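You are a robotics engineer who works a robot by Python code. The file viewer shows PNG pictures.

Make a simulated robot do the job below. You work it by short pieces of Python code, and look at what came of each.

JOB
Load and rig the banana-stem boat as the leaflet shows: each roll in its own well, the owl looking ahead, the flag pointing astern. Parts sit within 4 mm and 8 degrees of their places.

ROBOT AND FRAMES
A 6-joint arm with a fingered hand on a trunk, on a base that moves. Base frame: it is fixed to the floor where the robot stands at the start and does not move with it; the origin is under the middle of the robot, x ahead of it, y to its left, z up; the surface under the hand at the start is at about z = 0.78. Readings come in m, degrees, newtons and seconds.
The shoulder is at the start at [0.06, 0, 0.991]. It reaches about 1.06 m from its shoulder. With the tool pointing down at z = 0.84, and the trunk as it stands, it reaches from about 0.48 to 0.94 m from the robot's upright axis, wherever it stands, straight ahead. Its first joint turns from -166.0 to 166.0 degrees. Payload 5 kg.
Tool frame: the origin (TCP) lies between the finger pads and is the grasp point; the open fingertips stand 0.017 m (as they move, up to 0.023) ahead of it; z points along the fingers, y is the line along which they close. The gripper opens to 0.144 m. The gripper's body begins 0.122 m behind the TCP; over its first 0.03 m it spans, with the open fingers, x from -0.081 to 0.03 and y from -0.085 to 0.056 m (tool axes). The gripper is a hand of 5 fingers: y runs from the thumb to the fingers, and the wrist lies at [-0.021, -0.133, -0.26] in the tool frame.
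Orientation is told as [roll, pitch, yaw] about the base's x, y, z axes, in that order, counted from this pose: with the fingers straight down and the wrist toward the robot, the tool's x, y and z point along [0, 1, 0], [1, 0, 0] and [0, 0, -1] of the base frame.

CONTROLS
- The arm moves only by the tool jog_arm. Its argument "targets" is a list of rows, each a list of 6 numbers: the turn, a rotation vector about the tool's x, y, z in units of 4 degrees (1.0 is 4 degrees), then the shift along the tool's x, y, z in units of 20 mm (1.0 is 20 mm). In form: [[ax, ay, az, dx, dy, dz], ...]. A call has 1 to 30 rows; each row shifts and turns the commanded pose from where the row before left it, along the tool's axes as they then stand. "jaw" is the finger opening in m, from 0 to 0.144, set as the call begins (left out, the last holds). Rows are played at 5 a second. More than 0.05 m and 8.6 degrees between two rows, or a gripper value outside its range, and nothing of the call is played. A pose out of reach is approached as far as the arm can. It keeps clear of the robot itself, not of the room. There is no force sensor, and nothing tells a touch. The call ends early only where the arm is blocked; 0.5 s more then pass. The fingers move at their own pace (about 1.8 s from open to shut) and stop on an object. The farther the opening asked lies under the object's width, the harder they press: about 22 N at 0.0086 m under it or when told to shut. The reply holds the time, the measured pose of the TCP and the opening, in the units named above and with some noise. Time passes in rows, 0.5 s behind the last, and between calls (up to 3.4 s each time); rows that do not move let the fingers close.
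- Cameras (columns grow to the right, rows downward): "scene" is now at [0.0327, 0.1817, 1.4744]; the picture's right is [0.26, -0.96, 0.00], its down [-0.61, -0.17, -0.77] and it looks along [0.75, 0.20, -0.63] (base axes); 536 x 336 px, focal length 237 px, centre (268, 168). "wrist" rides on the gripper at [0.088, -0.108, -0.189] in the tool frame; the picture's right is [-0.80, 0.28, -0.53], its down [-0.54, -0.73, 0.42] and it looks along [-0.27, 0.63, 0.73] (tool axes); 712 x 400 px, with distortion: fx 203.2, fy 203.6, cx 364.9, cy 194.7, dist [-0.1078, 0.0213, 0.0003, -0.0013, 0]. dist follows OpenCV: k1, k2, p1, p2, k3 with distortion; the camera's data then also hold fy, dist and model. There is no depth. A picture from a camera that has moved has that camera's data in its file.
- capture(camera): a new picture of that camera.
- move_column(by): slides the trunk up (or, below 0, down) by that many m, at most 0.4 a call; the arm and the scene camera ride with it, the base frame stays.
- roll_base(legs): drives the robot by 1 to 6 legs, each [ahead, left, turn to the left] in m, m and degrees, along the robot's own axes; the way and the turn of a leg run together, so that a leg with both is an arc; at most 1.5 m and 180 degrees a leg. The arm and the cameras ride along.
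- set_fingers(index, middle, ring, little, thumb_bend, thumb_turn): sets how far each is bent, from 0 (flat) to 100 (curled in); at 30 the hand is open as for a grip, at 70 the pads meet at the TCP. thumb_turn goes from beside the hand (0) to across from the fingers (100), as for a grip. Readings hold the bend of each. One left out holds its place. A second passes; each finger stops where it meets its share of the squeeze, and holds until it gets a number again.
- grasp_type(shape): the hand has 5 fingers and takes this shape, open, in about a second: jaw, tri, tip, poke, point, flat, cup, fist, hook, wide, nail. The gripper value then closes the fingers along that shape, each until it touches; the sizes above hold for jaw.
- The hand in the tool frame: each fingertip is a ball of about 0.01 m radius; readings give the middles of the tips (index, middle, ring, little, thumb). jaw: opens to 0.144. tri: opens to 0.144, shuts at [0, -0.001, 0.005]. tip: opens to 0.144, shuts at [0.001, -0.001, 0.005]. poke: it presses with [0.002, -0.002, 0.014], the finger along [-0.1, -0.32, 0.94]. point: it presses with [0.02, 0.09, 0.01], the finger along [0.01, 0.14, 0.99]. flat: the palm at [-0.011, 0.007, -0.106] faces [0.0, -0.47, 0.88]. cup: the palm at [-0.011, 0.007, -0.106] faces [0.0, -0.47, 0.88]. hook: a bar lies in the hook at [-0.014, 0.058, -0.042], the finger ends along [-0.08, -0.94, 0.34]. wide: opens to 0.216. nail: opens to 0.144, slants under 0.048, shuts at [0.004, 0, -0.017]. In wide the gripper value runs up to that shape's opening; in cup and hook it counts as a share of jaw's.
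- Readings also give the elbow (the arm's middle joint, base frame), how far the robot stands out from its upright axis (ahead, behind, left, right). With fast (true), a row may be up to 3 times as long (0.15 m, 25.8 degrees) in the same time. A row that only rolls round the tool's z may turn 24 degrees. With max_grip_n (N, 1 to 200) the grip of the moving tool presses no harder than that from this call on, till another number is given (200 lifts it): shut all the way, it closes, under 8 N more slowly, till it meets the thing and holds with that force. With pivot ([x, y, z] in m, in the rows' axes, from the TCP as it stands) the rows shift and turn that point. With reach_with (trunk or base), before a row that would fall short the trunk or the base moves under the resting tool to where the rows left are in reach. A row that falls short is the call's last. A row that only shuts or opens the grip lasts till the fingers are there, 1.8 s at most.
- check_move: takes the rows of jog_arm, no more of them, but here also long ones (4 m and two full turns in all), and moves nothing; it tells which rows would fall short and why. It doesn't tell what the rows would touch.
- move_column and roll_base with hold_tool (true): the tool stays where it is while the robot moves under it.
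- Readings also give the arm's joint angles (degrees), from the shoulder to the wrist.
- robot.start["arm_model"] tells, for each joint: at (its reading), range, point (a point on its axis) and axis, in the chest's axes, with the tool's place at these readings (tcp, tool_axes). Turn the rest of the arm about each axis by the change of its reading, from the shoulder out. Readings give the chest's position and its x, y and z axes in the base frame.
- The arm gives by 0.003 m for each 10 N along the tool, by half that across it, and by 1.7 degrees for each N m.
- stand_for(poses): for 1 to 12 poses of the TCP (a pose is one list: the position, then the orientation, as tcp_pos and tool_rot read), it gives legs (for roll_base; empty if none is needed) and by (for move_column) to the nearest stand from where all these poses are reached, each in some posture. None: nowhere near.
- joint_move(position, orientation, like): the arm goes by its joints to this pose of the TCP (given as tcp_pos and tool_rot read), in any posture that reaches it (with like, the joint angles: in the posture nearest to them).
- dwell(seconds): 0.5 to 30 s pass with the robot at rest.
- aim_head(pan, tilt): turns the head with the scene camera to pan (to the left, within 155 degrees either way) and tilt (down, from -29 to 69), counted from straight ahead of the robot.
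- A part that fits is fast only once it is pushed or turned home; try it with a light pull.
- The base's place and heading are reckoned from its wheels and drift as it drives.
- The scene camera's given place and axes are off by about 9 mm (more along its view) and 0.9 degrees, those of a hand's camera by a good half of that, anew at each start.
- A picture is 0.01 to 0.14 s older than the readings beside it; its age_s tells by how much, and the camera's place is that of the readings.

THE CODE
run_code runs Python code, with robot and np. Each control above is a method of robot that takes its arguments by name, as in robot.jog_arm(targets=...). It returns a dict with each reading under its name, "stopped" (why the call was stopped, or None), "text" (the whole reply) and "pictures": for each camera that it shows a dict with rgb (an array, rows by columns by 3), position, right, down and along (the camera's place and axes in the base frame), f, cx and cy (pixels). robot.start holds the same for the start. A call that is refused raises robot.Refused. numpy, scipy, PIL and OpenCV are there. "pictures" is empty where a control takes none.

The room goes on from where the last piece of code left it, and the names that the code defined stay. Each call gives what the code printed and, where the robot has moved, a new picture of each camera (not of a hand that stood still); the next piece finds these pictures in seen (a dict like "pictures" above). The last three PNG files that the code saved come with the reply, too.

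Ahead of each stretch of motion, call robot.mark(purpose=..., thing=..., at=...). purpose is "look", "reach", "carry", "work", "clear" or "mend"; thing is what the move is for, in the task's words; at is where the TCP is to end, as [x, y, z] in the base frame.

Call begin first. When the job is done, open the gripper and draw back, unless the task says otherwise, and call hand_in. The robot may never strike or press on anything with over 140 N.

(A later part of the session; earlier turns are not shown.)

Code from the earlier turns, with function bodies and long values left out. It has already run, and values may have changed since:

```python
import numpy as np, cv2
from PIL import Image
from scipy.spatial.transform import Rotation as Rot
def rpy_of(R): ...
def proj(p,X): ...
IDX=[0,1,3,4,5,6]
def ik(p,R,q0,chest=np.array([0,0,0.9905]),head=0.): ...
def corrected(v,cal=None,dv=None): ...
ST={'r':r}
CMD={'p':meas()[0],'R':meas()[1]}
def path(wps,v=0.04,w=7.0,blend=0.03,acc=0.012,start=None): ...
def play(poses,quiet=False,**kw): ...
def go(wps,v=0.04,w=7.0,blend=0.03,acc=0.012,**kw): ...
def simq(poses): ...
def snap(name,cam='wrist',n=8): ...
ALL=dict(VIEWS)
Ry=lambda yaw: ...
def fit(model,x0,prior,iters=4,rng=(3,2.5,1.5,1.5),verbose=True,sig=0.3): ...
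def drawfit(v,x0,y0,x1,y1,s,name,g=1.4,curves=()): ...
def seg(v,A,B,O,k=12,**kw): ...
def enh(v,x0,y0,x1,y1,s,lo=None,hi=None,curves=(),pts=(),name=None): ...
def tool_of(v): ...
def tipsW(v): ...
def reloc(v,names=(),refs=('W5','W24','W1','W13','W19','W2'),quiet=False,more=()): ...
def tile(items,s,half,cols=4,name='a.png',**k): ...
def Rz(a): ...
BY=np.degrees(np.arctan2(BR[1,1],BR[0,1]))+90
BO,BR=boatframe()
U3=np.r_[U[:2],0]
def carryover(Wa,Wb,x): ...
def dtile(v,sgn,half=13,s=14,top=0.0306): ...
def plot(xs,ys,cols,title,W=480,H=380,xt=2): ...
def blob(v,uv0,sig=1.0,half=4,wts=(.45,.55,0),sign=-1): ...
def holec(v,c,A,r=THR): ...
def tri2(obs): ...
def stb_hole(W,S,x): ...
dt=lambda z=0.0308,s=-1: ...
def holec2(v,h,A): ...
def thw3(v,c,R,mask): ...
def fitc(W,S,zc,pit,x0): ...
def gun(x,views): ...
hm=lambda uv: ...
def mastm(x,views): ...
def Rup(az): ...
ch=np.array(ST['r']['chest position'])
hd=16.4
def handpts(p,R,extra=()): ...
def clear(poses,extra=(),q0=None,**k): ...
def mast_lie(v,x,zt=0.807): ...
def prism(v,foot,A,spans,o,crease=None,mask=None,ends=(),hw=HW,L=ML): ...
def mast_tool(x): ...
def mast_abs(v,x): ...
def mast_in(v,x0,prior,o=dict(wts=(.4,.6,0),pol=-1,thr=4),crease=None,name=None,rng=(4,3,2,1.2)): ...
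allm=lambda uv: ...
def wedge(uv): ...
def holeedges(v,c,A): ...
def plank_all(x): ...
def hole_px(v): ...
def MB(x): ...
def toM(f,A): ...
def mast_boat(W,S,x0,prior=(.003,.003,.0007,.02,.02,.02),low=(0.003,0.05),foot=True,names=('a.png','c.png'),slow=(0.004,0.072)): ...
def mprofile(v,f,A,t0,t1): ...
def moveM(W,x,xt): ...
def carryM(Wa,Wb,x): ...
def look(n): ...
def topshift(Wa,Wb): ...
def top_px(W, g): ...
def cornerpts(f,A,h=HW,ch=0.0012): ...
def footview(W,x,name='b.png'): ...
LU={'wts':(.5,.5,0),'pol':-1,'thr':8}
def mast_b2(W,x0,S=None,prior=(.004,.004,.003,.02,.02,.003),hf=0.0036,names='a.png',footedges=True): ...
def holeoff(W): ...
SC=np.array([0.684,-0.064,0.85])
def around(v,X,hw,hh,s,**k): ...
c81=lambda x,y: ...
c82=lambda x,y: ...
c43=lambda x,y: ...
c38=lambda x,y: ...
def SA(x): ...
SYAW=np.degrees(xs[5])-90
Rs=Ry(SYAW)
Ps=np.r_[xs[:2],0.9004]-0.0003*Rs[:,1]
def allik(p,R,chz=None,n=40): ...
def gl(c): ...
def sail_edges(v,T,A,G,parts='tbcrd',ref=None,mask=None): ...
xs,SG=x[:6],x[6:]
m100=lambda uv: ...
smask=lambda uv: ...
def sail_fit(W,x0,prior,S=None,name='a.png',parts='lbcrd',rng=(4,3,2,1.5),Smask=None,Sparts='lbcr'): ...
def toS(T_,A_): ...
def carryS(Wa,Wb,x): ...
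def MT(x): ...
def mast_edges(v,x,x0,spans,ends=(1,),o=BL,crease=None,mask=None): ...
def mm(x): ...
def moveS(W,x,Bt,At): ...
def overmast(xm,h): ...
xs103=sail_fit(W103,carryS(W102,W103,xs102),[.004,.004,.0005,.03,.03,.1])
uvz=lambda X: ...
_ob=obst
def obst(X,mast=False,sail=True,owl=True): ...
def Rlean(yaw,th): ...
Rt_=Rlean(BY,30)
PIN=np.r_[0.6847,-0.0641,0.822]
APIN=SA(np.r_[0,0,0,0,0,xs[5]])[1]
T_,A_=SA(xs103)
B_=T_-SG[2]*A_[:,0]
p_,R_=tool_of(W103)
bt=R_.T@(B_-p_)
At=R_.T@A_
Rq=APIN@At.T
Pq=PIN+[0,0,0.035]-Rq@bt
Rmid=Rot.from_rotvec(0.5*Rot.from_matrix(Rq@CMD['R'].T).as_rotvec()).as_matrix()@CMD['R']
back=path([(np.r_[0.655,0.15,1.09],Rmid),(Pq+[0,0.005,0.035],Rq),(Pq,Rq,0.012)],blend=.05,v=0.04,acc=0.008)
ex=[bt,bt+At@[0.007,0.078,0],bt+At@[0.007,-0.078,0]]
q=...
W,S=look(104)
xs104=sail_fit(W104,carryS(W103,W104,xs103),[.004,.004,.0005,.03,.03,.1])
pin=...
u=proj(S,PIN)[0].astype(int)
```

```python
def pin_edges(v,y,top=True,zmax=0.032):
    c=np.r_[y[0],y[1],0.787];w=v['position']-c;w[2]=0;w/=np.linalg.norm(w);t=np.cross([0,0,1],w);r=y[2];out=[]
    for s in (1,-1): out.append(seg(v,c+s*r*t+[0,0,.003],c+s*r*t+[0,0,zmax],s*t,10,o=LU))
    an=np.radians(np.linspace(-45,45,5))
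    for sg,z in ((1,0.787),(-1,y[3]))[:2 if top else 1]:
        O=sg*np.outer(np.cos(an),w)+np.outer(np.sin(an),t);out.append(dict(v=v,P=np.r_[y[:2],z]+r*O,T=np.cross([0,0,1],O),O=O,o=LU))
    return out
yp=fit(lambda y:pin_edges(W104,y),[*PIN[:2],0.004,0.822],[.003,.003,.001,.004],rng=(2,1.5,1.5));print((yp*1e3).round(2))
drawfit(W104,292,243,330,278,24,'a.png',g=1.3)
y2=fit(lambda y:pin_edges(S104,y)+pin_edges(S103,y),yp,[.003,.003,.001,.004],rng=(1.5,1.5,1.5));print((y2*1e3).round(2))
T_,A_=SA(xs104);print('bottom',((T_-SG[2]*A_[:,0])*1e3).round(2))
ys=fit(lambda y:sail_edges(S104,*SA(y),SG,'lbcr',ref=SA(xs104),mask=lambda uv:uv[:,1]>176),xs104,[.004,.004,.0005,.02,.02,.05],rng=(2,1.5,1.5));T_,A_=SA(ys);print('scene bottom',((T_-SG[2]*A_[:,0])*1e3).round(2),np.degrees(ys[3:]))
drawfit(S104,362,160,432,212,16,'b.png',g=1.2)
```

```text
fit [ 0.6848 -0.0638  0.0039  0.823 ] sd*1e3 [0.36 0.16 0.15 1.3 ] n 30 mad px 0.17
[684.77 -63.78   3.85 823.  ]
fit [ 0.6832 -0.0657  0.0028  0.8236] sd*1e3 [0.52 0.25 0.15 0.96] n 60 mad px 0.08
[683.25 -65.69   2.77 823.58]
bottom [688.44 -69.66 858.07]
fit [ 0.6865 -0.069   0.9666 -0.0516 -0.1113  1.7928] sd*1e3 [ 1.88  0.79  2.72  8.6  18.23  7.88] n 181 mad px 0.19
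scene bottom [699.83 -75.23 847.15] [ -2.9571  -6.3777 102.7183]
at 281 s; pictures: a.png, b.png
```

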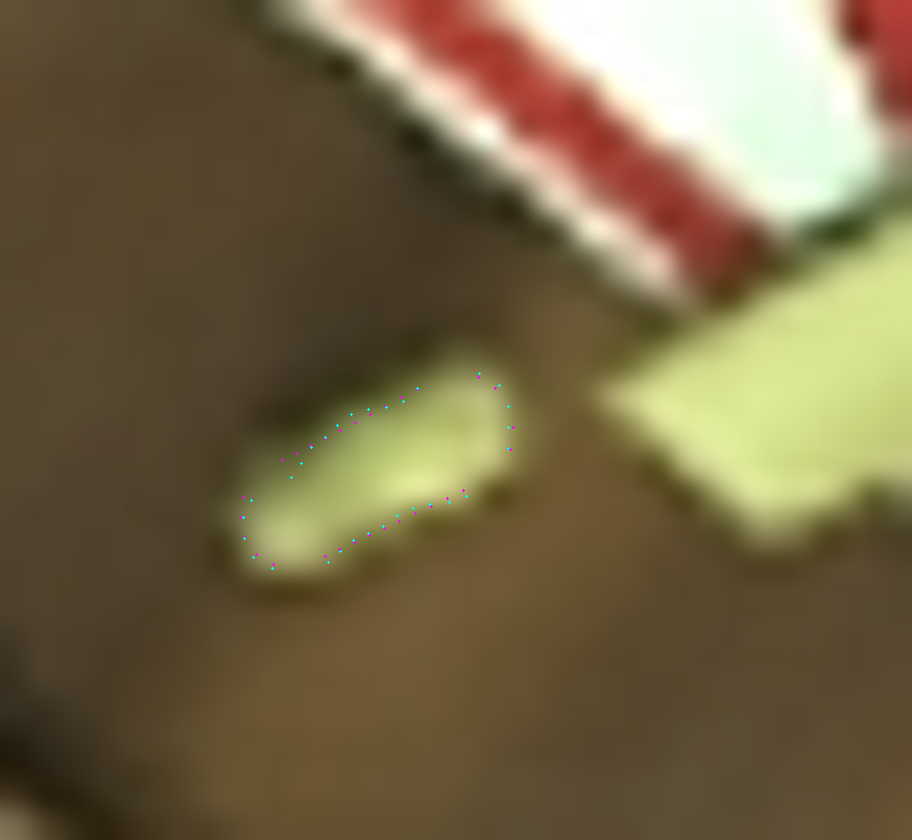

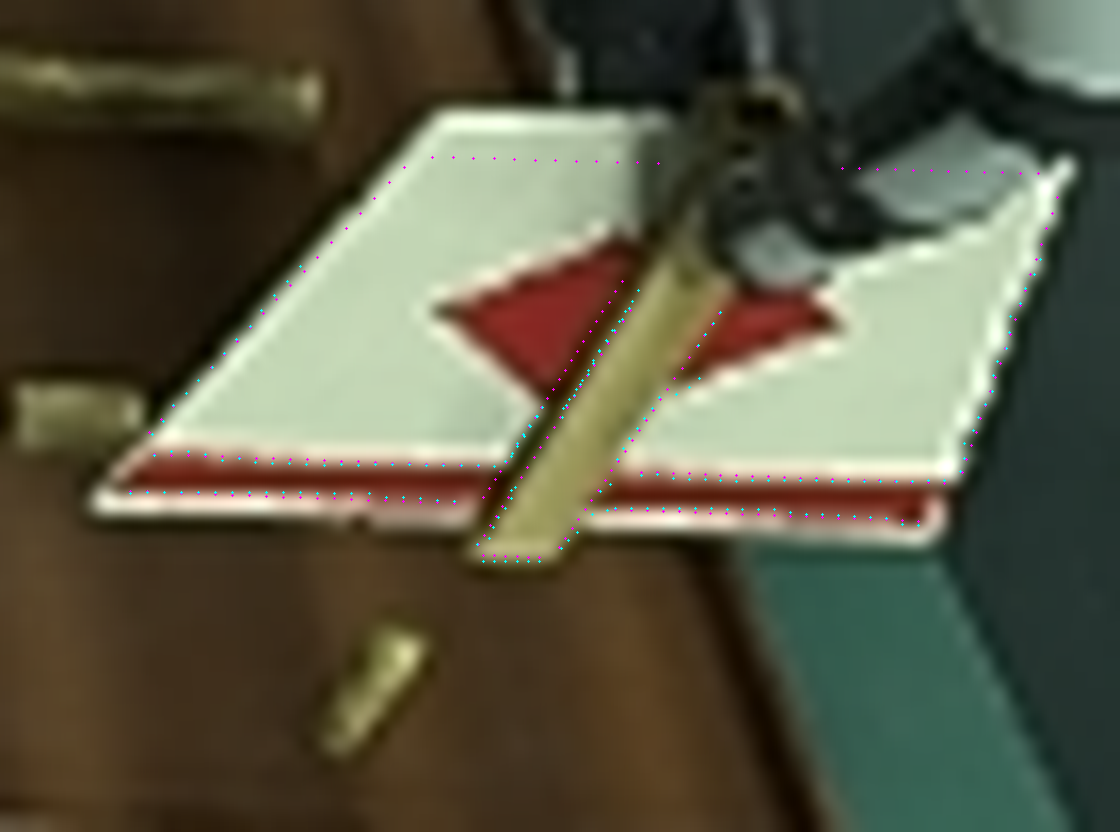

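```python
PIN=np.r_[0.6847,-0.0639,0.823]
P,R=moveS(W104,xs104,PIN+[0,0,0.004],APIN)
robot.mark(purpose='mend',thing='sail',at=(P-[0,0,0.04]).round(4).tolist())
go([(P+[0,0,0.012],R),(P,R,0.005)],v=0.012,acc=0.004,blend=0.008)
W,S=look(105)
print((np.array(ST['r']['fingertips'])[[0,1,4]]*1e3).round(1))
xs105=sail_fit(W105,carryS(W104,W105,xs104),[.004,.004,.0005,.03,.03,.1],name=None)
def sbot(x): T_,A_=SA(x);return T_-SG[2]*A_[:,0]
print('bottom-pin',((sbot(xs105)-PIN)*1e3).round(2))
E_=fit.E;M_=fit.M
yp=fit(lambda y:pin_edges(W105,y,False,0.016),[*PIN[:2],0.0039,0.823],[.003,.003,.0001,.004],rng=(2,1.5,1.5));print(((yp[:2]-PIN[:2])*1e3).round(2))
fit.E+=E_;fit.M+=M_;drawfit(W105,298,240,336,275,24,'a.png',g=1.3)
u=proj(S,PIN)[0].astype(int);Image.fromarray(enh(S,u[0]-16,u[1]-18,u[0]+20,u[1]+12,24)).save('c.png')
```

```text
t 282.0 tcp [0.6831, -0.0658, 0.9411] rot [0.4, -0.7, 24.0] w 0.0062 stop None | cmd [ 0.6806 -0.0617  0.9401] [ 1.  -0.9 23.8] 
 q [39.8, -10.0, 0.0, 126.2, 27.1, 51.6, -85.8] tips [[0.0121, 0.0123, 0.0058], [-0.0123, 0.0129, 0.0059], [-0.036, -0.0061, -0.0929], [-0.0522, -0.0071, -0.1002], [0.0002, -0.0145, 0.0044]] bend [68.0, 68.0, 100.0, 100.0, 68.0, 100.0] chest [0.1767, -0.0139, 0.9904]
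true-cmd [ 1.6 -3.6  0.8] [-0.61 -0.07  0.07]
[[ 12.1  12.3   5.8]
 [-12.3  12.9   5.9]
 [  0.2 -14.5   4.4]]
W105 top [ 0.684  -0.0653  0.9472] tilt,yaw [ -0.24   0.29 103.57] | tool: top [-0.7  1.7 -6.3] bottom [ -1.8  -0.5 114.1] yaw 10.3 sd [0.27 0.16 0.36 2.3  2.03 1.96]
bottom-pin [-1.32 -1.91  3.8 ]
fit [ 0.6834 -0.0649  0.0036  0.823 ] sd*1e3 [0.35 0.14 0.12 4.  ] n 25 mad px 0.09
[-1.34 -0.98]
at 282 s; pictures: scene, wrist, a.png, c.png
```

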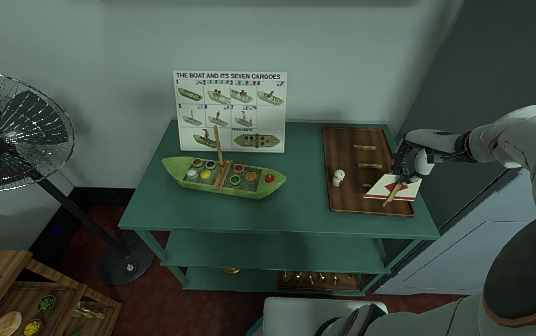

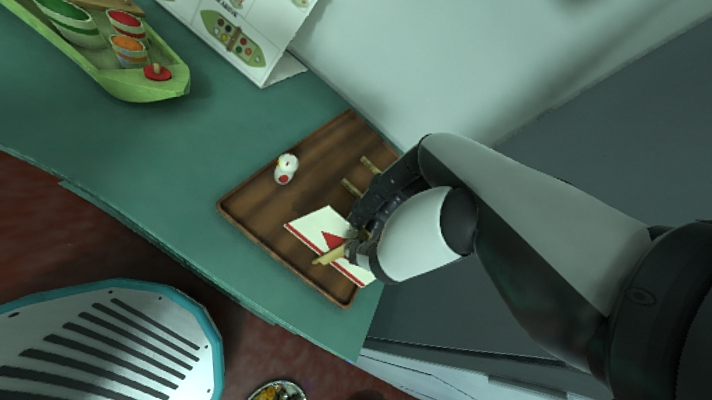

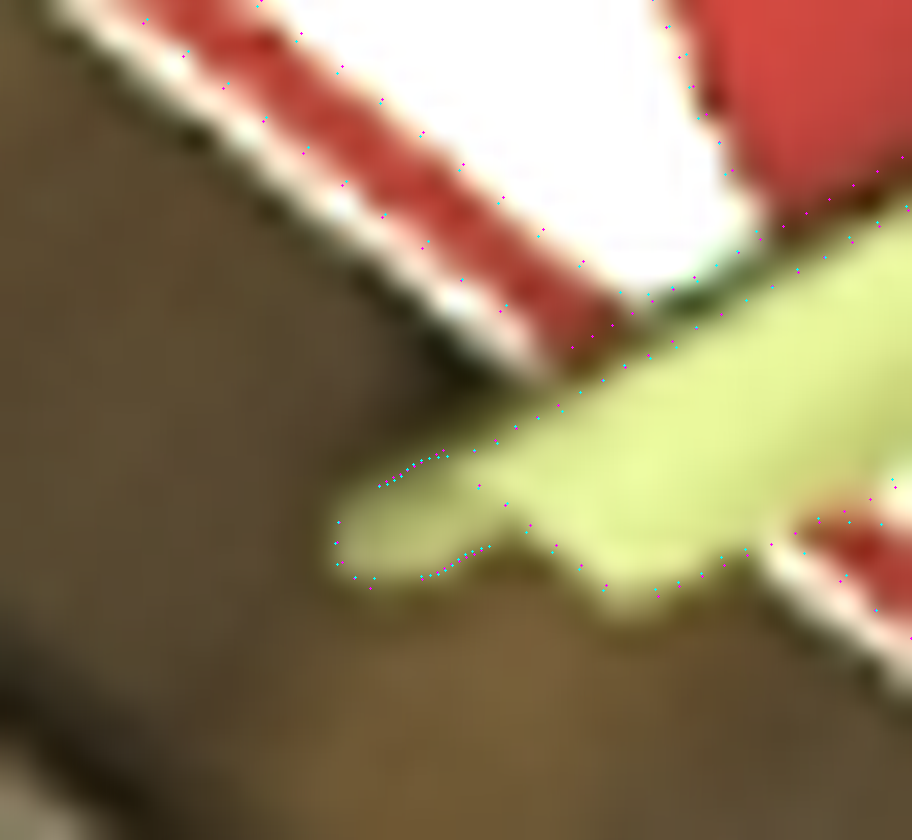

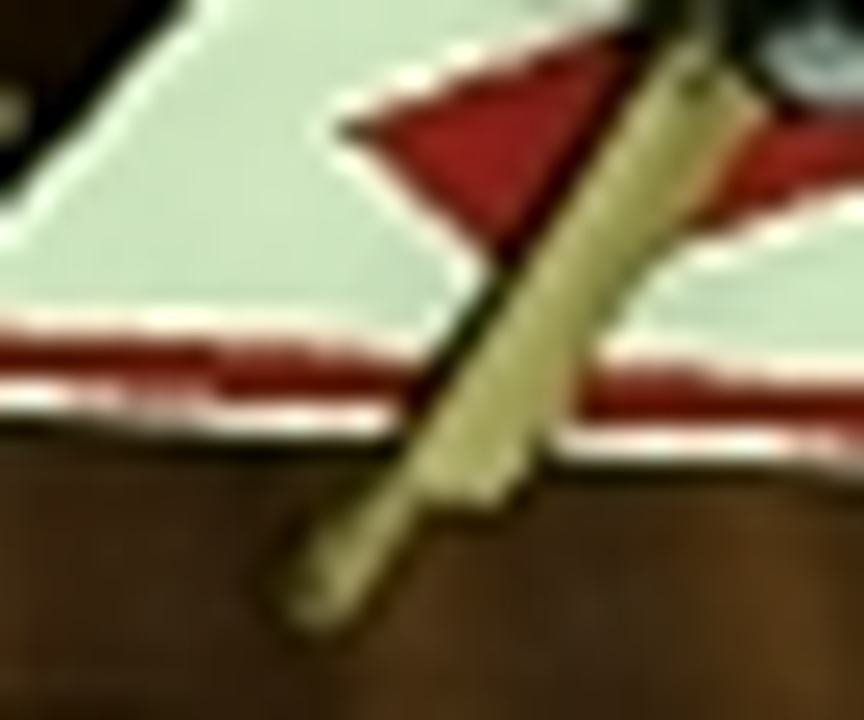

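```python
P=CMD['p']+[0.0003,0.0012,-0.001];R=CMD['R']
play([(P,R),(P-[0,0,.0015],R),(P-[0,0,.003],R),(P-[0,0,.005],R),(P-[0,0,.008],R)])
W,S=look(106)
print((np.array(ST['r']['fingertips'])[[0,1,4]]*1e3).round(1))
xs106=sail_fit(W106,carryS(W105,W106,xs105),[.004,.004,.002,.03,.03,.1],name=None)
print('bottom-pin',((sbot(xs106)-PIN)*1e3).round(2))
E_=fit.E;M_=fit.M
yp=fit(lambda y:pin_edges(W106,y,False,0.010),[*PIN[:2],0.0039,0.823],[.003,.003,.0001,.004],rng=(2,1.5,1.5));print(((yp[:2]-PIN[:2])*1e3).round(2))
fit.E+=E_;fit.M+=M_;drawfit(W106,262,192,392,292,10,'a.png',g=1.1)
u=proj(S,PIN)[0].astype(int);Image.fromarray(enh(S,u[0]-16,u[1]-18,u[0]+20,u[1]+12,24)).save('c.png')
```

```text
t 283.3 tcp [0.6827, -0.0642, 0.9314] rot [0.5, -0.8, 24.0] w 0.0062 stop None | cmd [ 0.6809 -0.0605  0.9311] [ 1.  -0.9 23.8] 
 q [39.6, -9.5, 0.0, 127.1, 28.4, 50.2, -86.5] tips [[0.0121, 0.0123, 0.0058], [-0.0123, 0.0129, 0.0059], [-0.036, -0.0061, -0.0929], [-0.0522, -0.0071, -0.1002], [0.0002, -0.0145, 0.0044]] bend [68.0, 68.0, 100.0, 100.0, 68.0, 100.0] chest [0.1767, -0.0139, 0.9904]
true-cmd [ 2.2 -2.2 -0.6] [-0.6  -0.13  0.12]
[[ 12.1  12.3   5.8]
 [-12.3  12.9   5.9]
 [  0.2 -14.5   4.4]]
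W106 top [ 0.6846 -0.0628  0.937 ] tilt,yaw [ -0.19  -0.12 103.61] | tool: top [-0.7  1.5 -6.5] bottom [ -1.9  -0.  113.9] yaw 10.3 sd [0.32 0.17 0.48 2.43 2.03 2.  ]
bottom-pin [ 0.21  0.73 -6.34]
fit [ 0.6843 -0.0631  0.0037  0.823 ] sd*1e3 [0.37 0.15 0.14 4.  ] n 23 mad px 0.10
[-0.38  0.78]
at 283 s; pictures: scene, wrist, a.png, c.png
```

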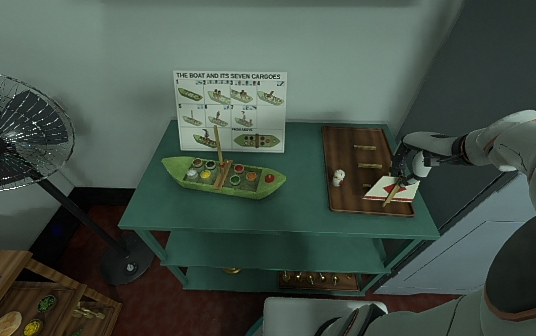

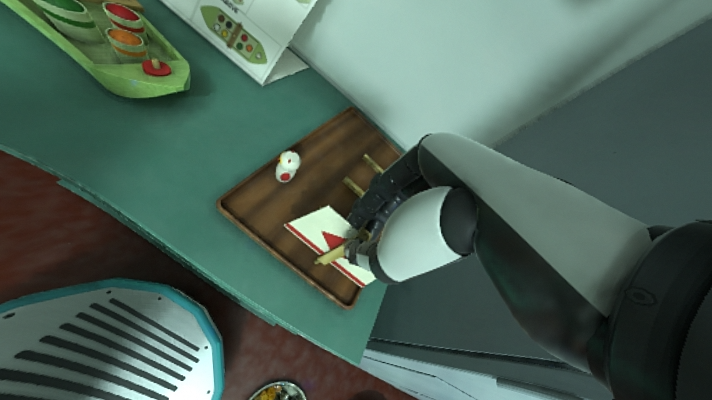

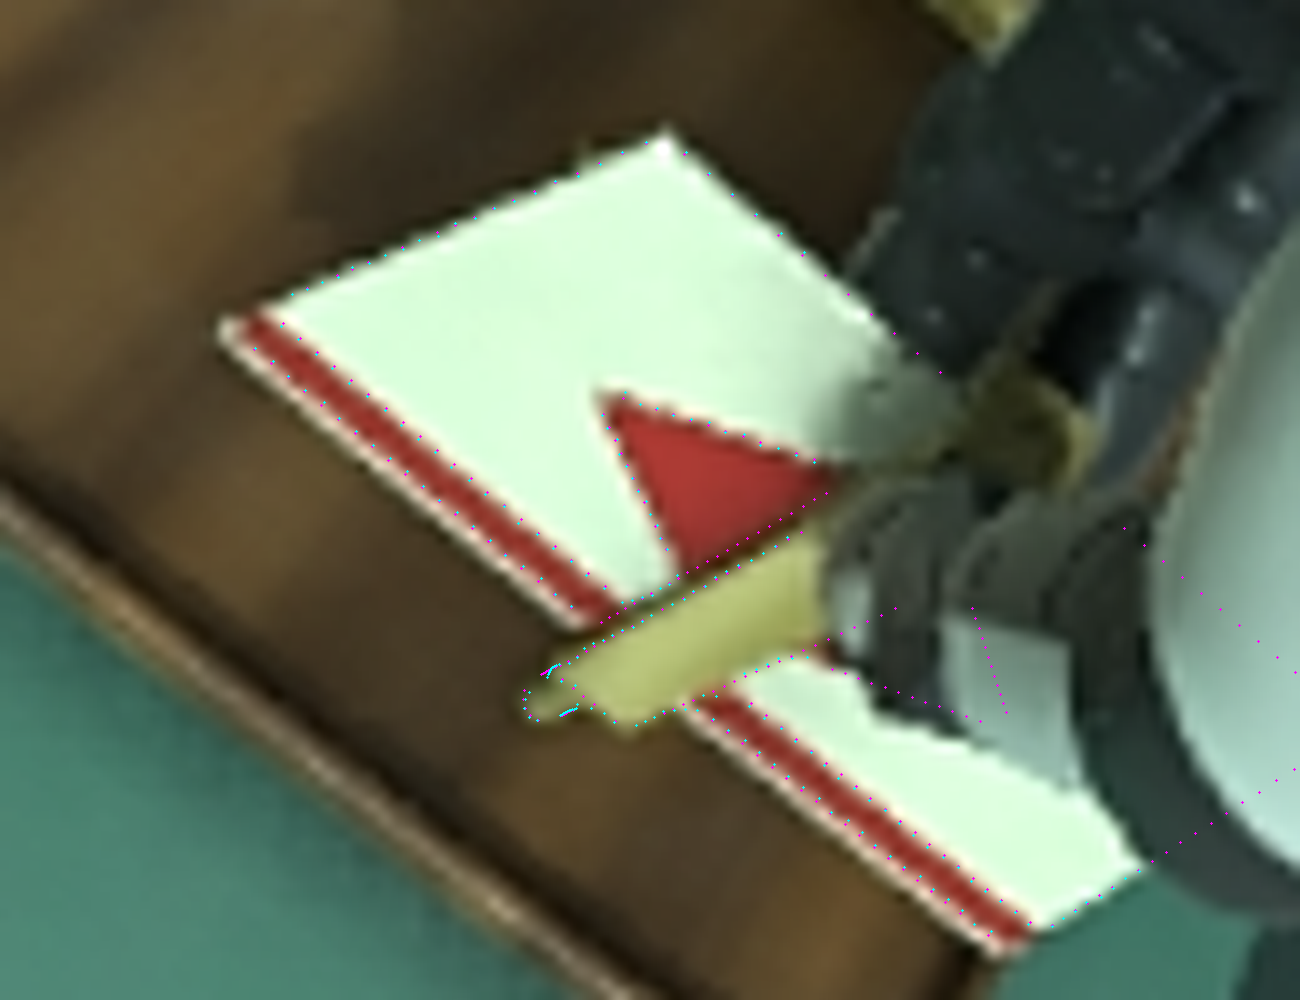

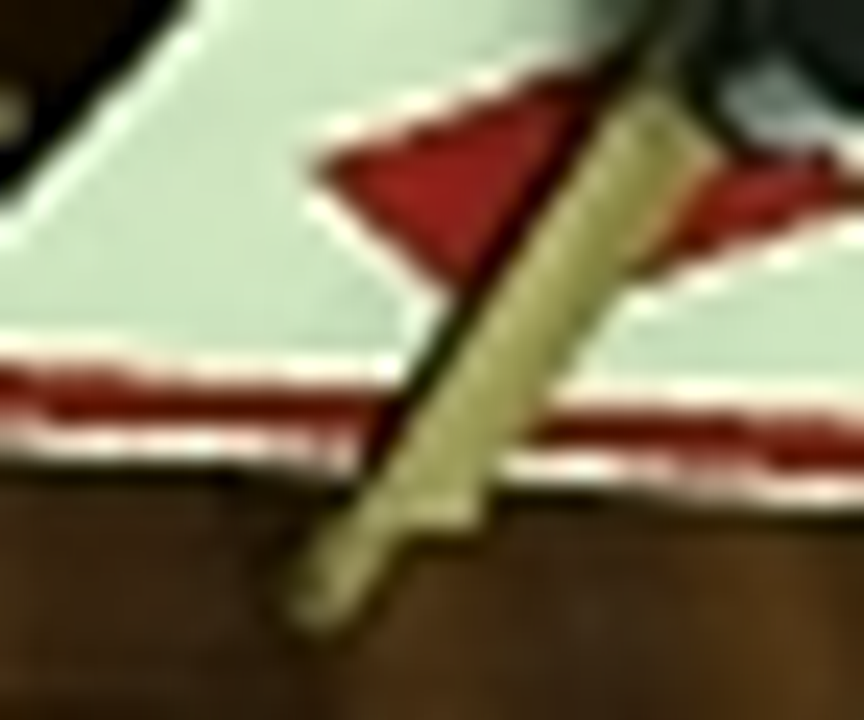

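```python
P=CMD['p']-[0,0,0.030];R=CMD['R']
robot.mark(purpose='mend',thing='sail',at=P.round(4).tolist())
go([(P,R)],v=0.01,acc=0.003)
R2=Rlean(SYAW,30);tc=np.r_[0,0.0,0.0052]
C2=np.r_[0.6847,-0.0643,0.9064-0.014]+R2[:,1]*(-0.0008)   # where the middle between the tips is to be
P2=C2-R2@tc
Ca=CMD['p']+CMD['R']@tc
rv=Rot.from_matrix(R2@CMD['R'].T).as_rotvec();Ra=CMD['R'].copy()
ts=0.5-0.5*np.cos(np.linspace(0,np.pi,15)[1:]);ts=0.5*(ts+np.linspace(0,1,15)[1:])
poses=[]
for t in ts:
    Rt_=Rot.from_rotvec(rv*t).as_matrix()@Ra;poses.append((Ca+(C2-Ca)*t-Rt_@tc,Rt_))
print(simq(poses).round(1))
robot.mark(purpose='mend',thing='sail',at=P2.round(4).tolist())
play([(CMD['p'],CMD['R'])]*2+poses,jaw=0.036)
W,S=look(107)
print((np.array(ST['r']['fingertips'])[[0,1,4]]*1e3).round(1))
Image.fromarray(enh(W,242,172,392,302,8)).save('a.png')
u=proj(S,SC)[0].astype(int);Image.fromarray(enh(S,u[0]-50,u[1]-45,u[0]+50,u[1]+30,10)).save('b.png')
```

```text
t 285.0 tcp [0.6836, -0.0628, 0.9028] rot [0.4, -0.8, 23.9] w 0.0062 stop None | cmd [ 0.6809 -0.0605  0.9011] [ 1.  -0.9 23.8] 
 q [39.4, -7.2, 0.0, 129.4, 33.1, 46.1, -90.0] tips [[0.0121, 0.0123, 0.0058], [-0.0123, 0.0129, 0.0059], [-0.036, -0.0061, -0.0929], [-0.0522, -0.0071, -0.1002], [0.0002, -0.0145, 0.0044]] bend [68.0, 68.0, 100.0, 100.0, 68.0, 100.0] chest [0.1767, -0.0139, 0.9904]
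[[ 38.7  -8.1 130.5  33.3  44.3 -88.8   0. ]
 [ 37.6  -9.1 131.4  32.6  41.8 -86.6   0. ]
 [ 36.2 -10.2 132.4  31.5  38.8 -83.8   0. ]
 [ 34.5 -11.5 133.5  29.7  35.3 -79.9   0. ]
 [ 32.6 -12.7 134.7  26.8  31.6 -74.9   0. ]
 [ 30.4 -13.9 135.9  22.4  27.7 -68.2   0. ]
 [ 28.  -14.9 137.1  15.7  23.9 -59.3   0. ]
 [ 25.5 -15.7 138.2   5.9  20.7 -47.6   0. ]
 [ 23.1 -16.2 139.2  -7.1  18.5 -33.    0. ]
 [ 20.7 -16.6 140.1 -22.3  17.5 -17.    0. ]
 [ 18.5 -16.7 140.8 -37.   17.8  -2.2   0. ]
 [ 16.6 -16.6 141.4 -49.   19.    9.6   0. ]
 [ 15.  -16.5 141.8 -57.8  20.5  18.    0. ]
 [ 13.8 -16.3 142.1 -63.9  22.   23.5   0. ]]
t 289.5 tcp [0.6851, -0.0642, 0.8975] rot [-30.3, -0.2, 13.7] w 0.0353 stop None | cmd [ 0.6833 -0.062   0.8969] [-30.    0.   13.6] 
 q [14.3, -16.3, 0.0, 142.1, -64.0, 21.3, 23.6] tips [[0.0123, 0.0286, 0.0063], [-0.012, 0.0272, 0.006], [-0.035, -0.0099, -0.0796], [-0.0514, -0.0118, -0.0888], [0.0001, -0.0296, 0.0037]] bend [59.0, 60.0, 95.0, 96.0, 60.0, 100.0] chest [0.1766, -0.0136, 0.9904]
Traceback (most recent call last):
  File "code142", line 10, in look
    W=snap('W%d'%n);S=snap('S%d'%n,'scene',16);reloc(W,quiet=True);reloc(S,quiet=True);globals()['W%d'%n]=W;globals()['S%d'%n]=S
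                                               ~~~~~^^^^^^^^^^^^^^
  File "code52", line 18, in reloc
    s=least_squares(lambda d:np.r_[((proj(corrected(v,None,d),Xs)-us)*wt[:,None]).ravel()/0.2,d[:3]/np.radians(.1),d[3:]/.001],np.zeros(6),loss='soft_l1',x_scale=.001)
  File "code52", line 18, in <lambda>
    s=least_squares(lambda d:np.r_[((proj(corrected(v,None,d),Xs)-us)*wt[:,None]).ravel()/0.2,d[:3]/np.radians(.1),d[3:]/.001],np.zeros(6),loss='soft_l1',x_scale=.001)
                                     ~~~~^^^^^^^^^^^^^^^^^^^^^^^^
  File "code3", line 6, in proj
    X=np.atleast_2d(np.asarray(X,float)); c=(X-p['position'])@camR(p)
                                             ~^~~~~~~~~~~~~~
ValueError: operands could not be broadcast together with shapes (1,0) (3,)
at 290 s; pictures: scene, wrist
```

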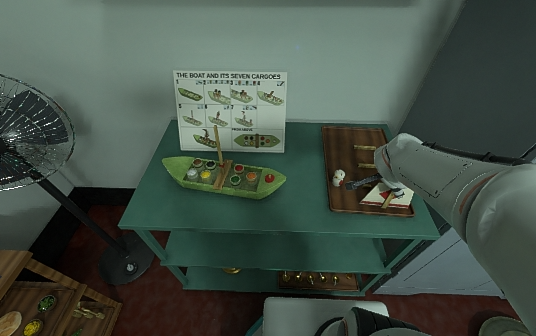

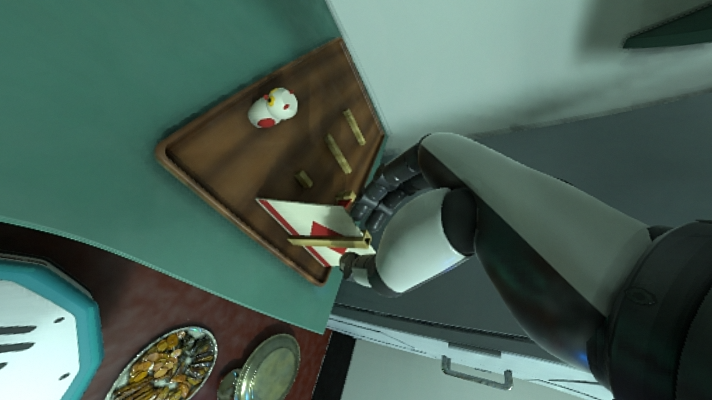

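```python
def look(n):
    W=snap('W%d'%n);S=snap('S%d'%n,'scene',16)
    for v in (W,S):
        try: reloc(v,quiet=True)
        except Exception as e: print(v['name'],'no reloc')
    globals()['W%d'%n]=W;globals()['S%d'%n]=S
    p,R=tool_of(W);print('true-cmd',((p-CMD['p'])*1e3).round(1),np.degrees(Rot.from_matrix(R@CMD['R'].T).as_rotvec()).round(2));return W,S
W,S=look(107)
Image.fromarray(enh(W,242,182,392,292,9)).save('b.png')
m107=lambda uv:~((uv[:,0]>336)&(uv[:,1]>249))&(uv[:,0]<372)
ref=SA(xs)
y=fit(lambda y:sail_edges(W,*SA(y),SG,'tbcrd',ref=ref,mask=m107),xs,[.004,.004,.002,.02,.02,.05],iters=5,rng=(4,3,2,1.5))
print(((y[:3]-xs[:3])*1e3).round(2),np.degrees(y[3:]).round(2));drawfit(W,242,182,392,292,9,'a.png',g=1.1)
xs107=y
print(((tipsW(W)[[0,1,4]]-y[:3])@Rs*1e3).round(1))
```

```text
W107 no reloc
true-cmd [ 2.  -2.8  0.1] [-0.06 -0.28  0.13]
fit [ 0.6863 -0.0668  0.9039  0.0085  0.005   1.7783] sd*1e3 [0.41 0.38 0.35 3.01 2.32 1.82] n 254 mad px 0.22
[ 1.54 -2.48 -2.46] [  0.49   0.29 101.89]
[[  9.7  28.1  18.4]
 [-11.1  26.7   5.9]
 [  0.4 -30.1  10.3]]
at 290 s; pictures: b.png, a.png
```

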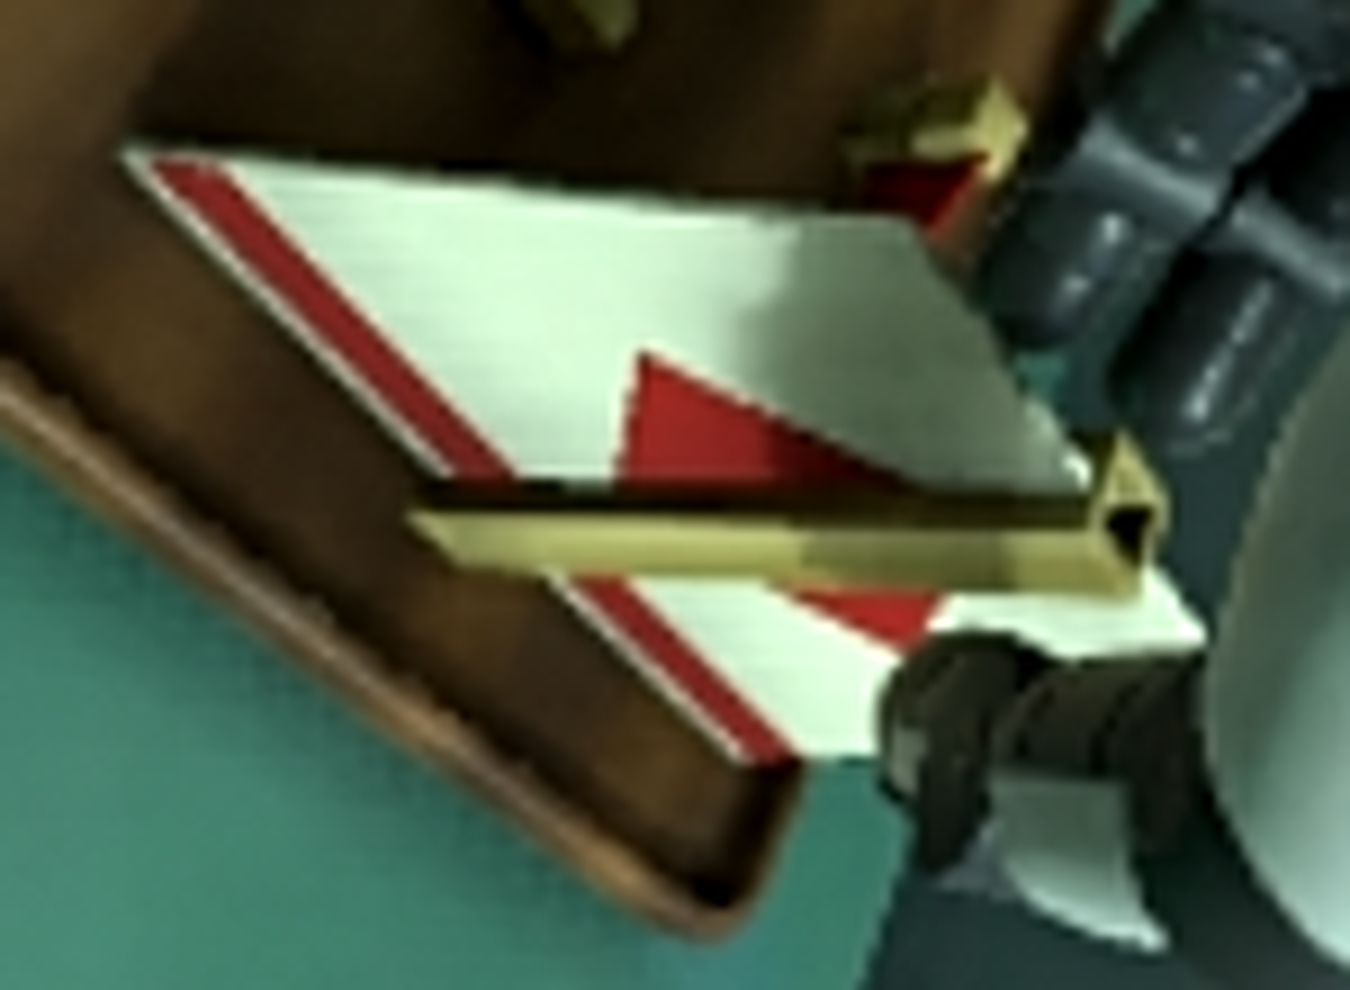

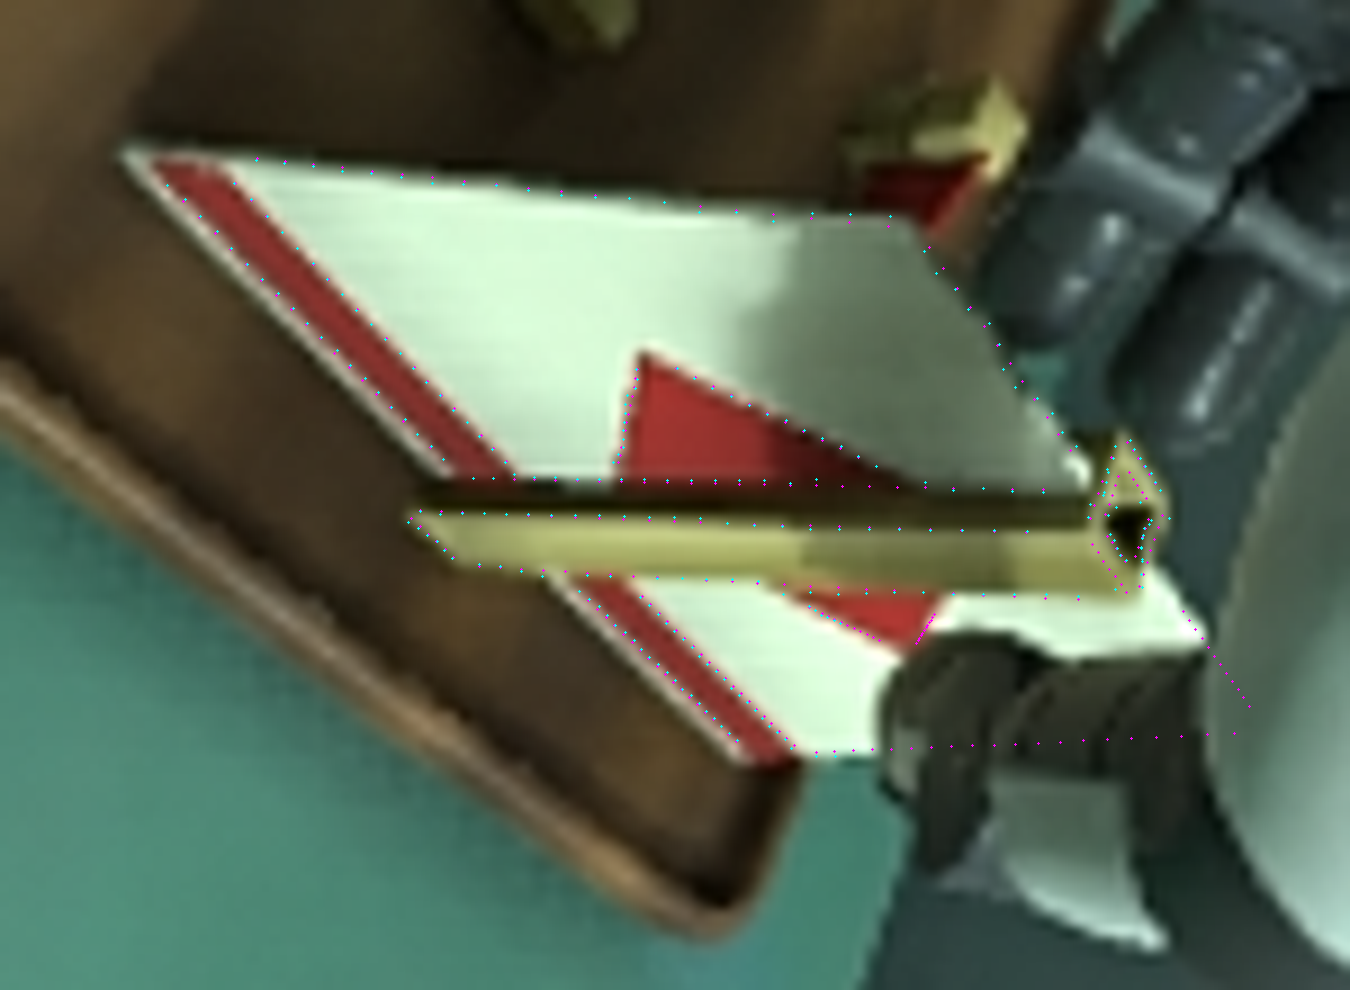

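```python
P=CMD['p']+Rs@np.r_[0.0013,0,0.001]
robot.mark(purpose='reach',thing='sail',at=P.round(4).tolist())
play([(P,CMD['R'])]*2+[(P,CMD['R'])]*5,jaw=0.0,max_grip_n=12)
W,S=look(108)
print((np.array(ST['r']['fingertips'])[[0,1,4]]*1e3).round(1))
Image.fromarray(enh(W,242,182,392,292,9)).save('b.png')
SM=np.zeros((400,712),np.uint8)
cv2.fillPoly(SM,[(np.array([[800,500],[810,660],[880,745],[1000,780],[1130,840],[1180,900],[1500,1000],[1500,0],[850,0],[820,280],[900,420]])/10+[262,192]).astype(np.int32)],1)
def sail_fit(W,x0,prior,name='a.png',parts='lbcrd',rng=(4,3,2,1.5)):
    ref=SA(x0)
    y=fit(lambda y:sail_edges(W,*SA(y),SG,parts,ref=ref,mask=smask),x0,prior,iters=len(rng),rng=rng,verbose=False)
    T_,A_=SA(y);p,R=tool_of(W);B=T_-SG[2]*A_[:,0];Rv=R@Rot.from_euler('y',30,degrees=True).as_matrix()
    print(W['name'],'top',y[:3].round(4),'tilt,yaw',np.degrees(y[3:]).round(2),'| hand: top',(Rv.T@(T_-p)*1e3).round(1),'bottom',(Rv.T@(B-p)*1e3).round(1),'yaw',np.degrees(np.arctan2(*(Rv.T@A_[:,1])[[1,0]])).round(1),'sd',(fit.sd*1e3).round(2))
    if name: drawfit(W,242,182,392,292,9,name,g=1.1)
    return y
xs108=sail_fit(W,xs107,[.004,.004,.002,.03,.03,.1],rng=(5,4,3,2,1.5,1.5))
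```

```text
t 291.4 tcp [0.6826, -0.0608, 0.8975] rot [-30.1, -0.2, 13.8] w 0.0073 stop None | cmd [ 0.683  -0.0607  0.8959] [-30.    0.   13.6] 
 q [14.2, -16.4, 0.0, 142.3, -64.1, 21.3, 23.6] tips [[0.0127, 0.0128, 0.0065], [-0.013, 0.0112, 0.0043], [-0.0349, -0.0093, -0.0878], [-0.0509, -0.0108, -0.0961], [0.0001, -0.0169, 0.0047]] bend [68.0, 70.0, 100.0, 100.0, 67.0, 100.0] chest [0.1765, -0.0137, 0.9904]
W108 no reloc
true-cmd [ 1.5 -2.6  0.5] [-0.03 -0.32  0.18]
[[ 12.7  12.8   6.5]
 [-13.   11.2   4.3]
 [  0.1 -16.9   4.7]]
W108 top [ 0.6889 -0.0663  0.9008] tilt,yaw [ -0.86   0.31 113.69] | hand: top [-3.9  3.6 -4.5] bottom [ -5.3   1.9 115.9] yaw -9.9 sd [0.67 0.53 0.81 4.26 2.99 1.93]
at 291 s; pictures: scene, wrist, b.png, a.png
```

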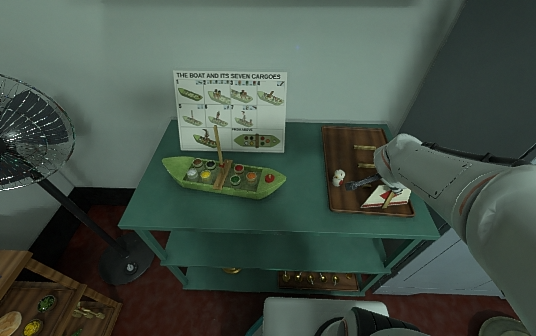

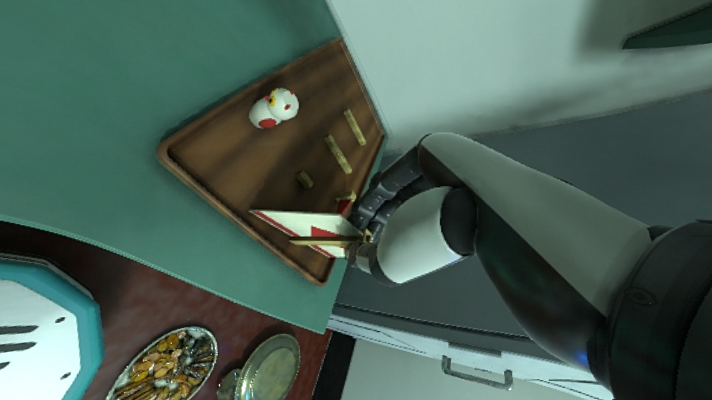

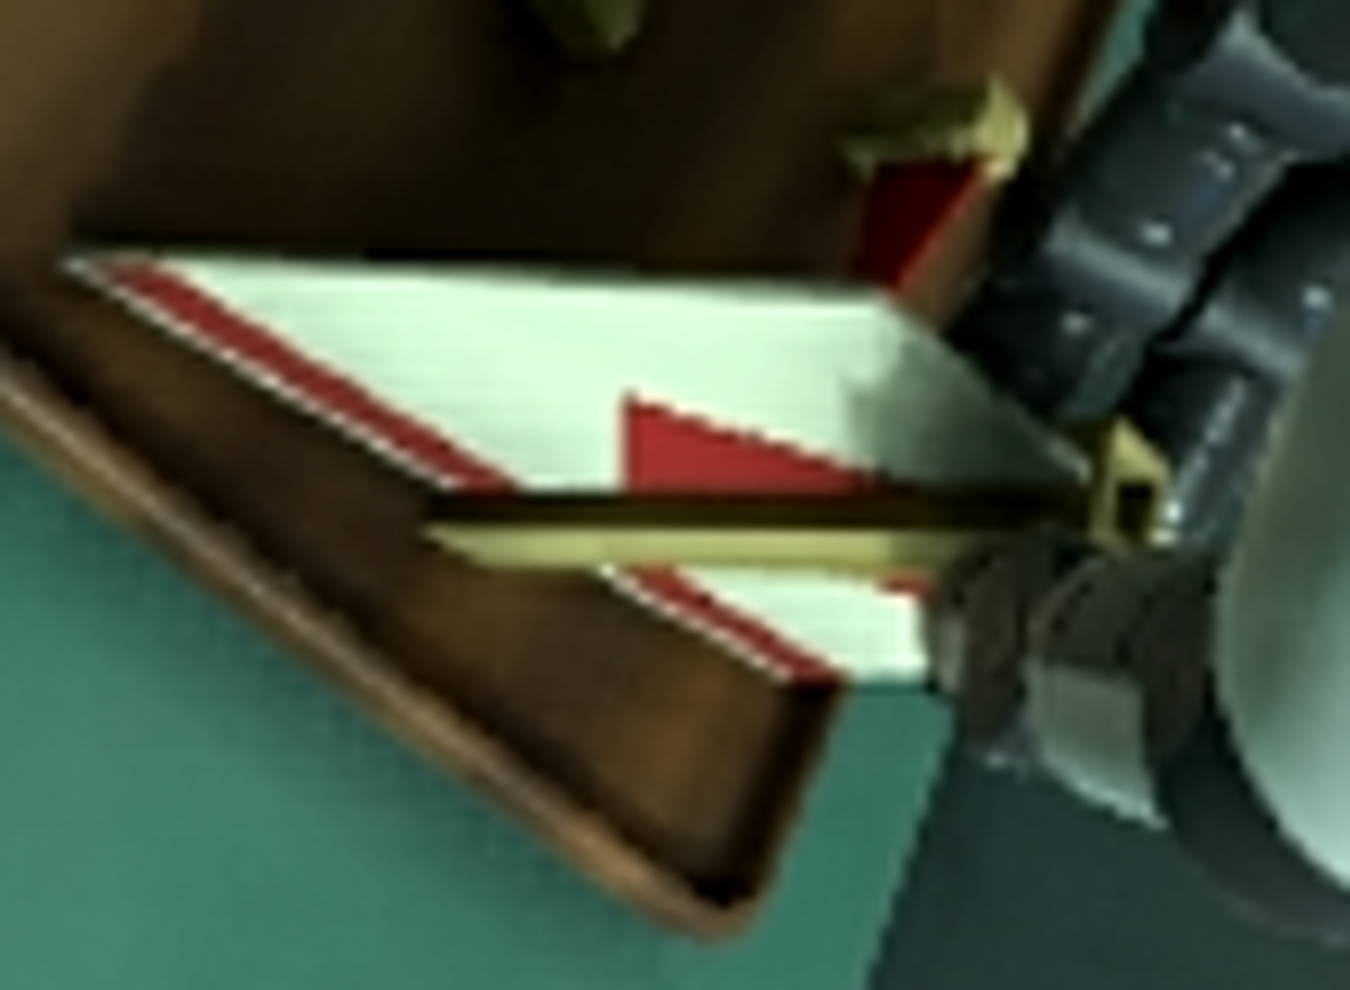

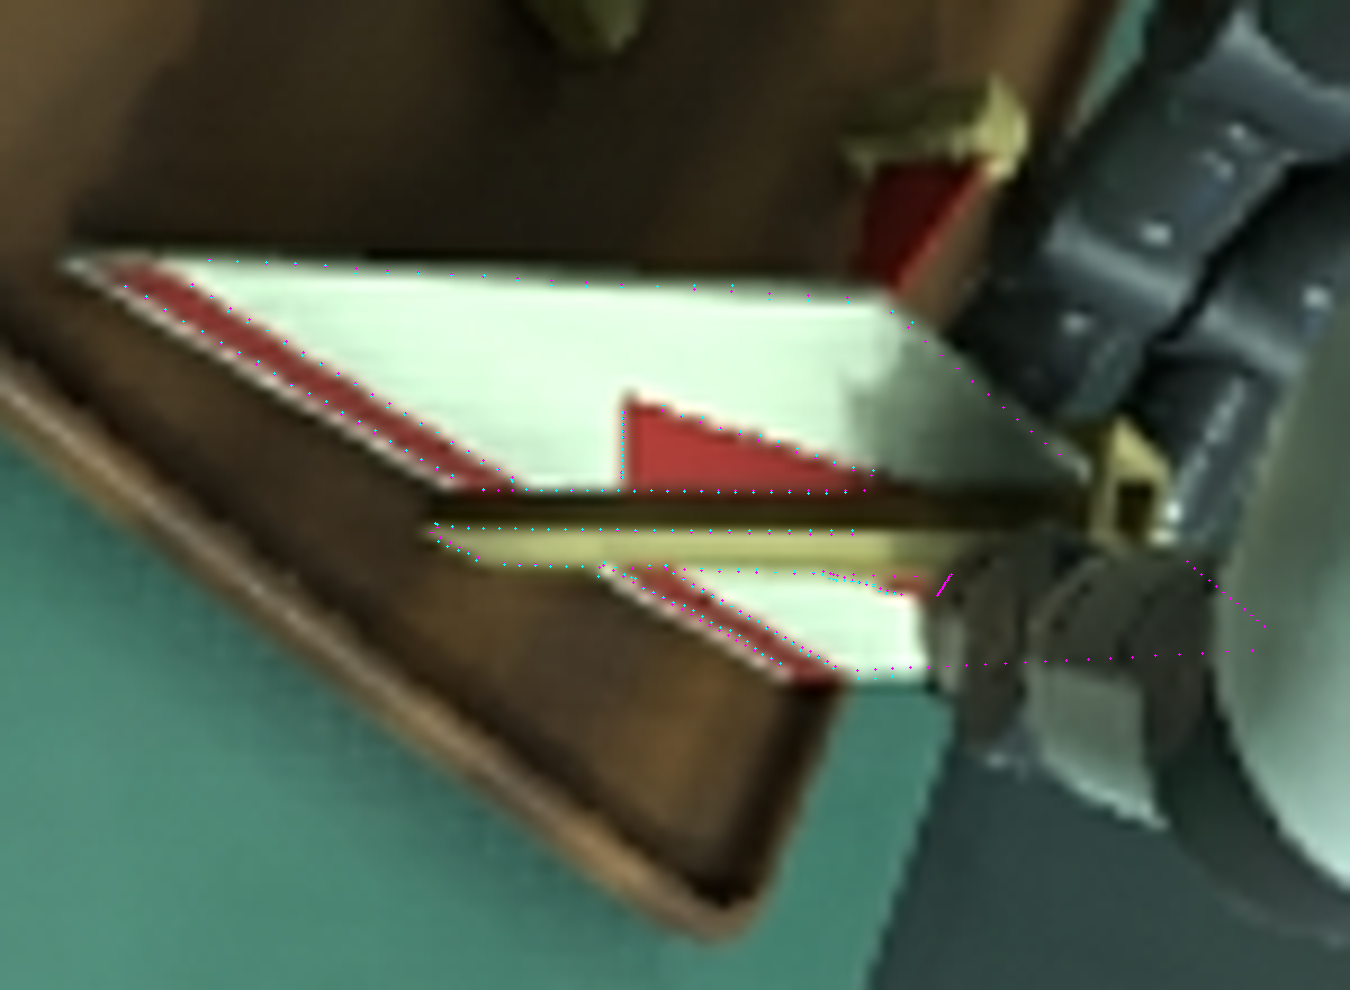

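```python
for n in list(range(92,107)):
    v=ALL['W%d'%n];p0_,R0_=tool_of(corrected(v));p1_,R1_=tool_of(v);print(n,'raw-cmd',((p0_-v['cmd'][0])*1e3).round(1),'reloc-raw',((p1_-p0_)*1e3).round(1),np.degrees(v['dv'][:3]).round(2))
OW=np.r_[0.737,0.085,0.83]
tile([(ALL[k],OW) for k in ('W100','W101','W102','W104','W105','W106','W107','W108')],5,32,4,'a.png')
Image.fromarray(enh(W108,140,20,400,300,4)).save('b.png');Image.fromarray(enh(W101,185,65,415,310,4)).save('c.png')
```

```text
92 raw-cmd [-0.4  1.2 -0.9] reloc-raw [ 2.2 -0.1  0.4] [ 0.03 -0.02 -0.09]
93 raw-cmd [2.  0.9 0.3] reloc-raw [-1.3  0.2  0.4] [-0.02 -0.09  0.07]
94 raw-cmd [ 1.  -0.2  0.2] reloc-raw [-0.5  1.  -0.1] [-0.03 -0.04  0.1 ]
95 raw-cmd [0.6 1.1 1.8] reloc-raw [ 0.4 -0.3 -0.3] [-0.06 -0.01  0.03]
96 raw-cmd [ 0.1 -0.   0.6] reloc-raw [-0.4 -0.5 -0.4] [-0.13 -0.03  0.09]
97 raw-cmd [ 1.1 -0.7  1. ] reloc-raw [ 0.1 -0.1 -0.2] [-0.06 -0.01  0.01]
98 raw-cmd [2.5 0.3 1.9] reloc-raw [-0.7 -0.1  1.1] [ 0.05 -0.01  0.04]
99 raw-cmd [1.4 0.4 0.7] reloc-raw [-0.6  0.3 -1.3] [-0.09  0.04  0.04]
100 raw-cmd [ 1.2 -0.7  0.5] reloc-raw [0.6 0.4 0.2] [ 0.02 -0.03 -0.04]
101 raw-cmd [-0.  -0.5  0.5] reloc-raw [-0.3  0.1 -0.7] [-0.03  0.04  0.  ]
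102 raw-cmd [ 1.1 -1.3  0.7] reloc-raw [-0.   1.  -0.3] [ 0.03  0.01 -0.02]
103 raw-cmd [ 2.4  1.8 -1. ] reloc-raw [ 0.1 -1.2 -0.4] [-0.03  0.03 -0.09]
104 raw-cmd [ 3.1 -2.5  1.2] reloc-raw [-0.8  0.3 -0. ] [0.02 0.04 0.08]
105 raw-cmd [ 1.4 -3.5  1.1] reloc-raw [ 0.2 -0.1 -0.3] [-0.07 -0.02 -0.01]
106 raw-cmd [ 2.2 -2.7 -0.6] reloc-raw [0.  0.5 0.1] [ 0.   -0.01  0.01]
at 291 s; pictures: a.png, b.png, c.png
```

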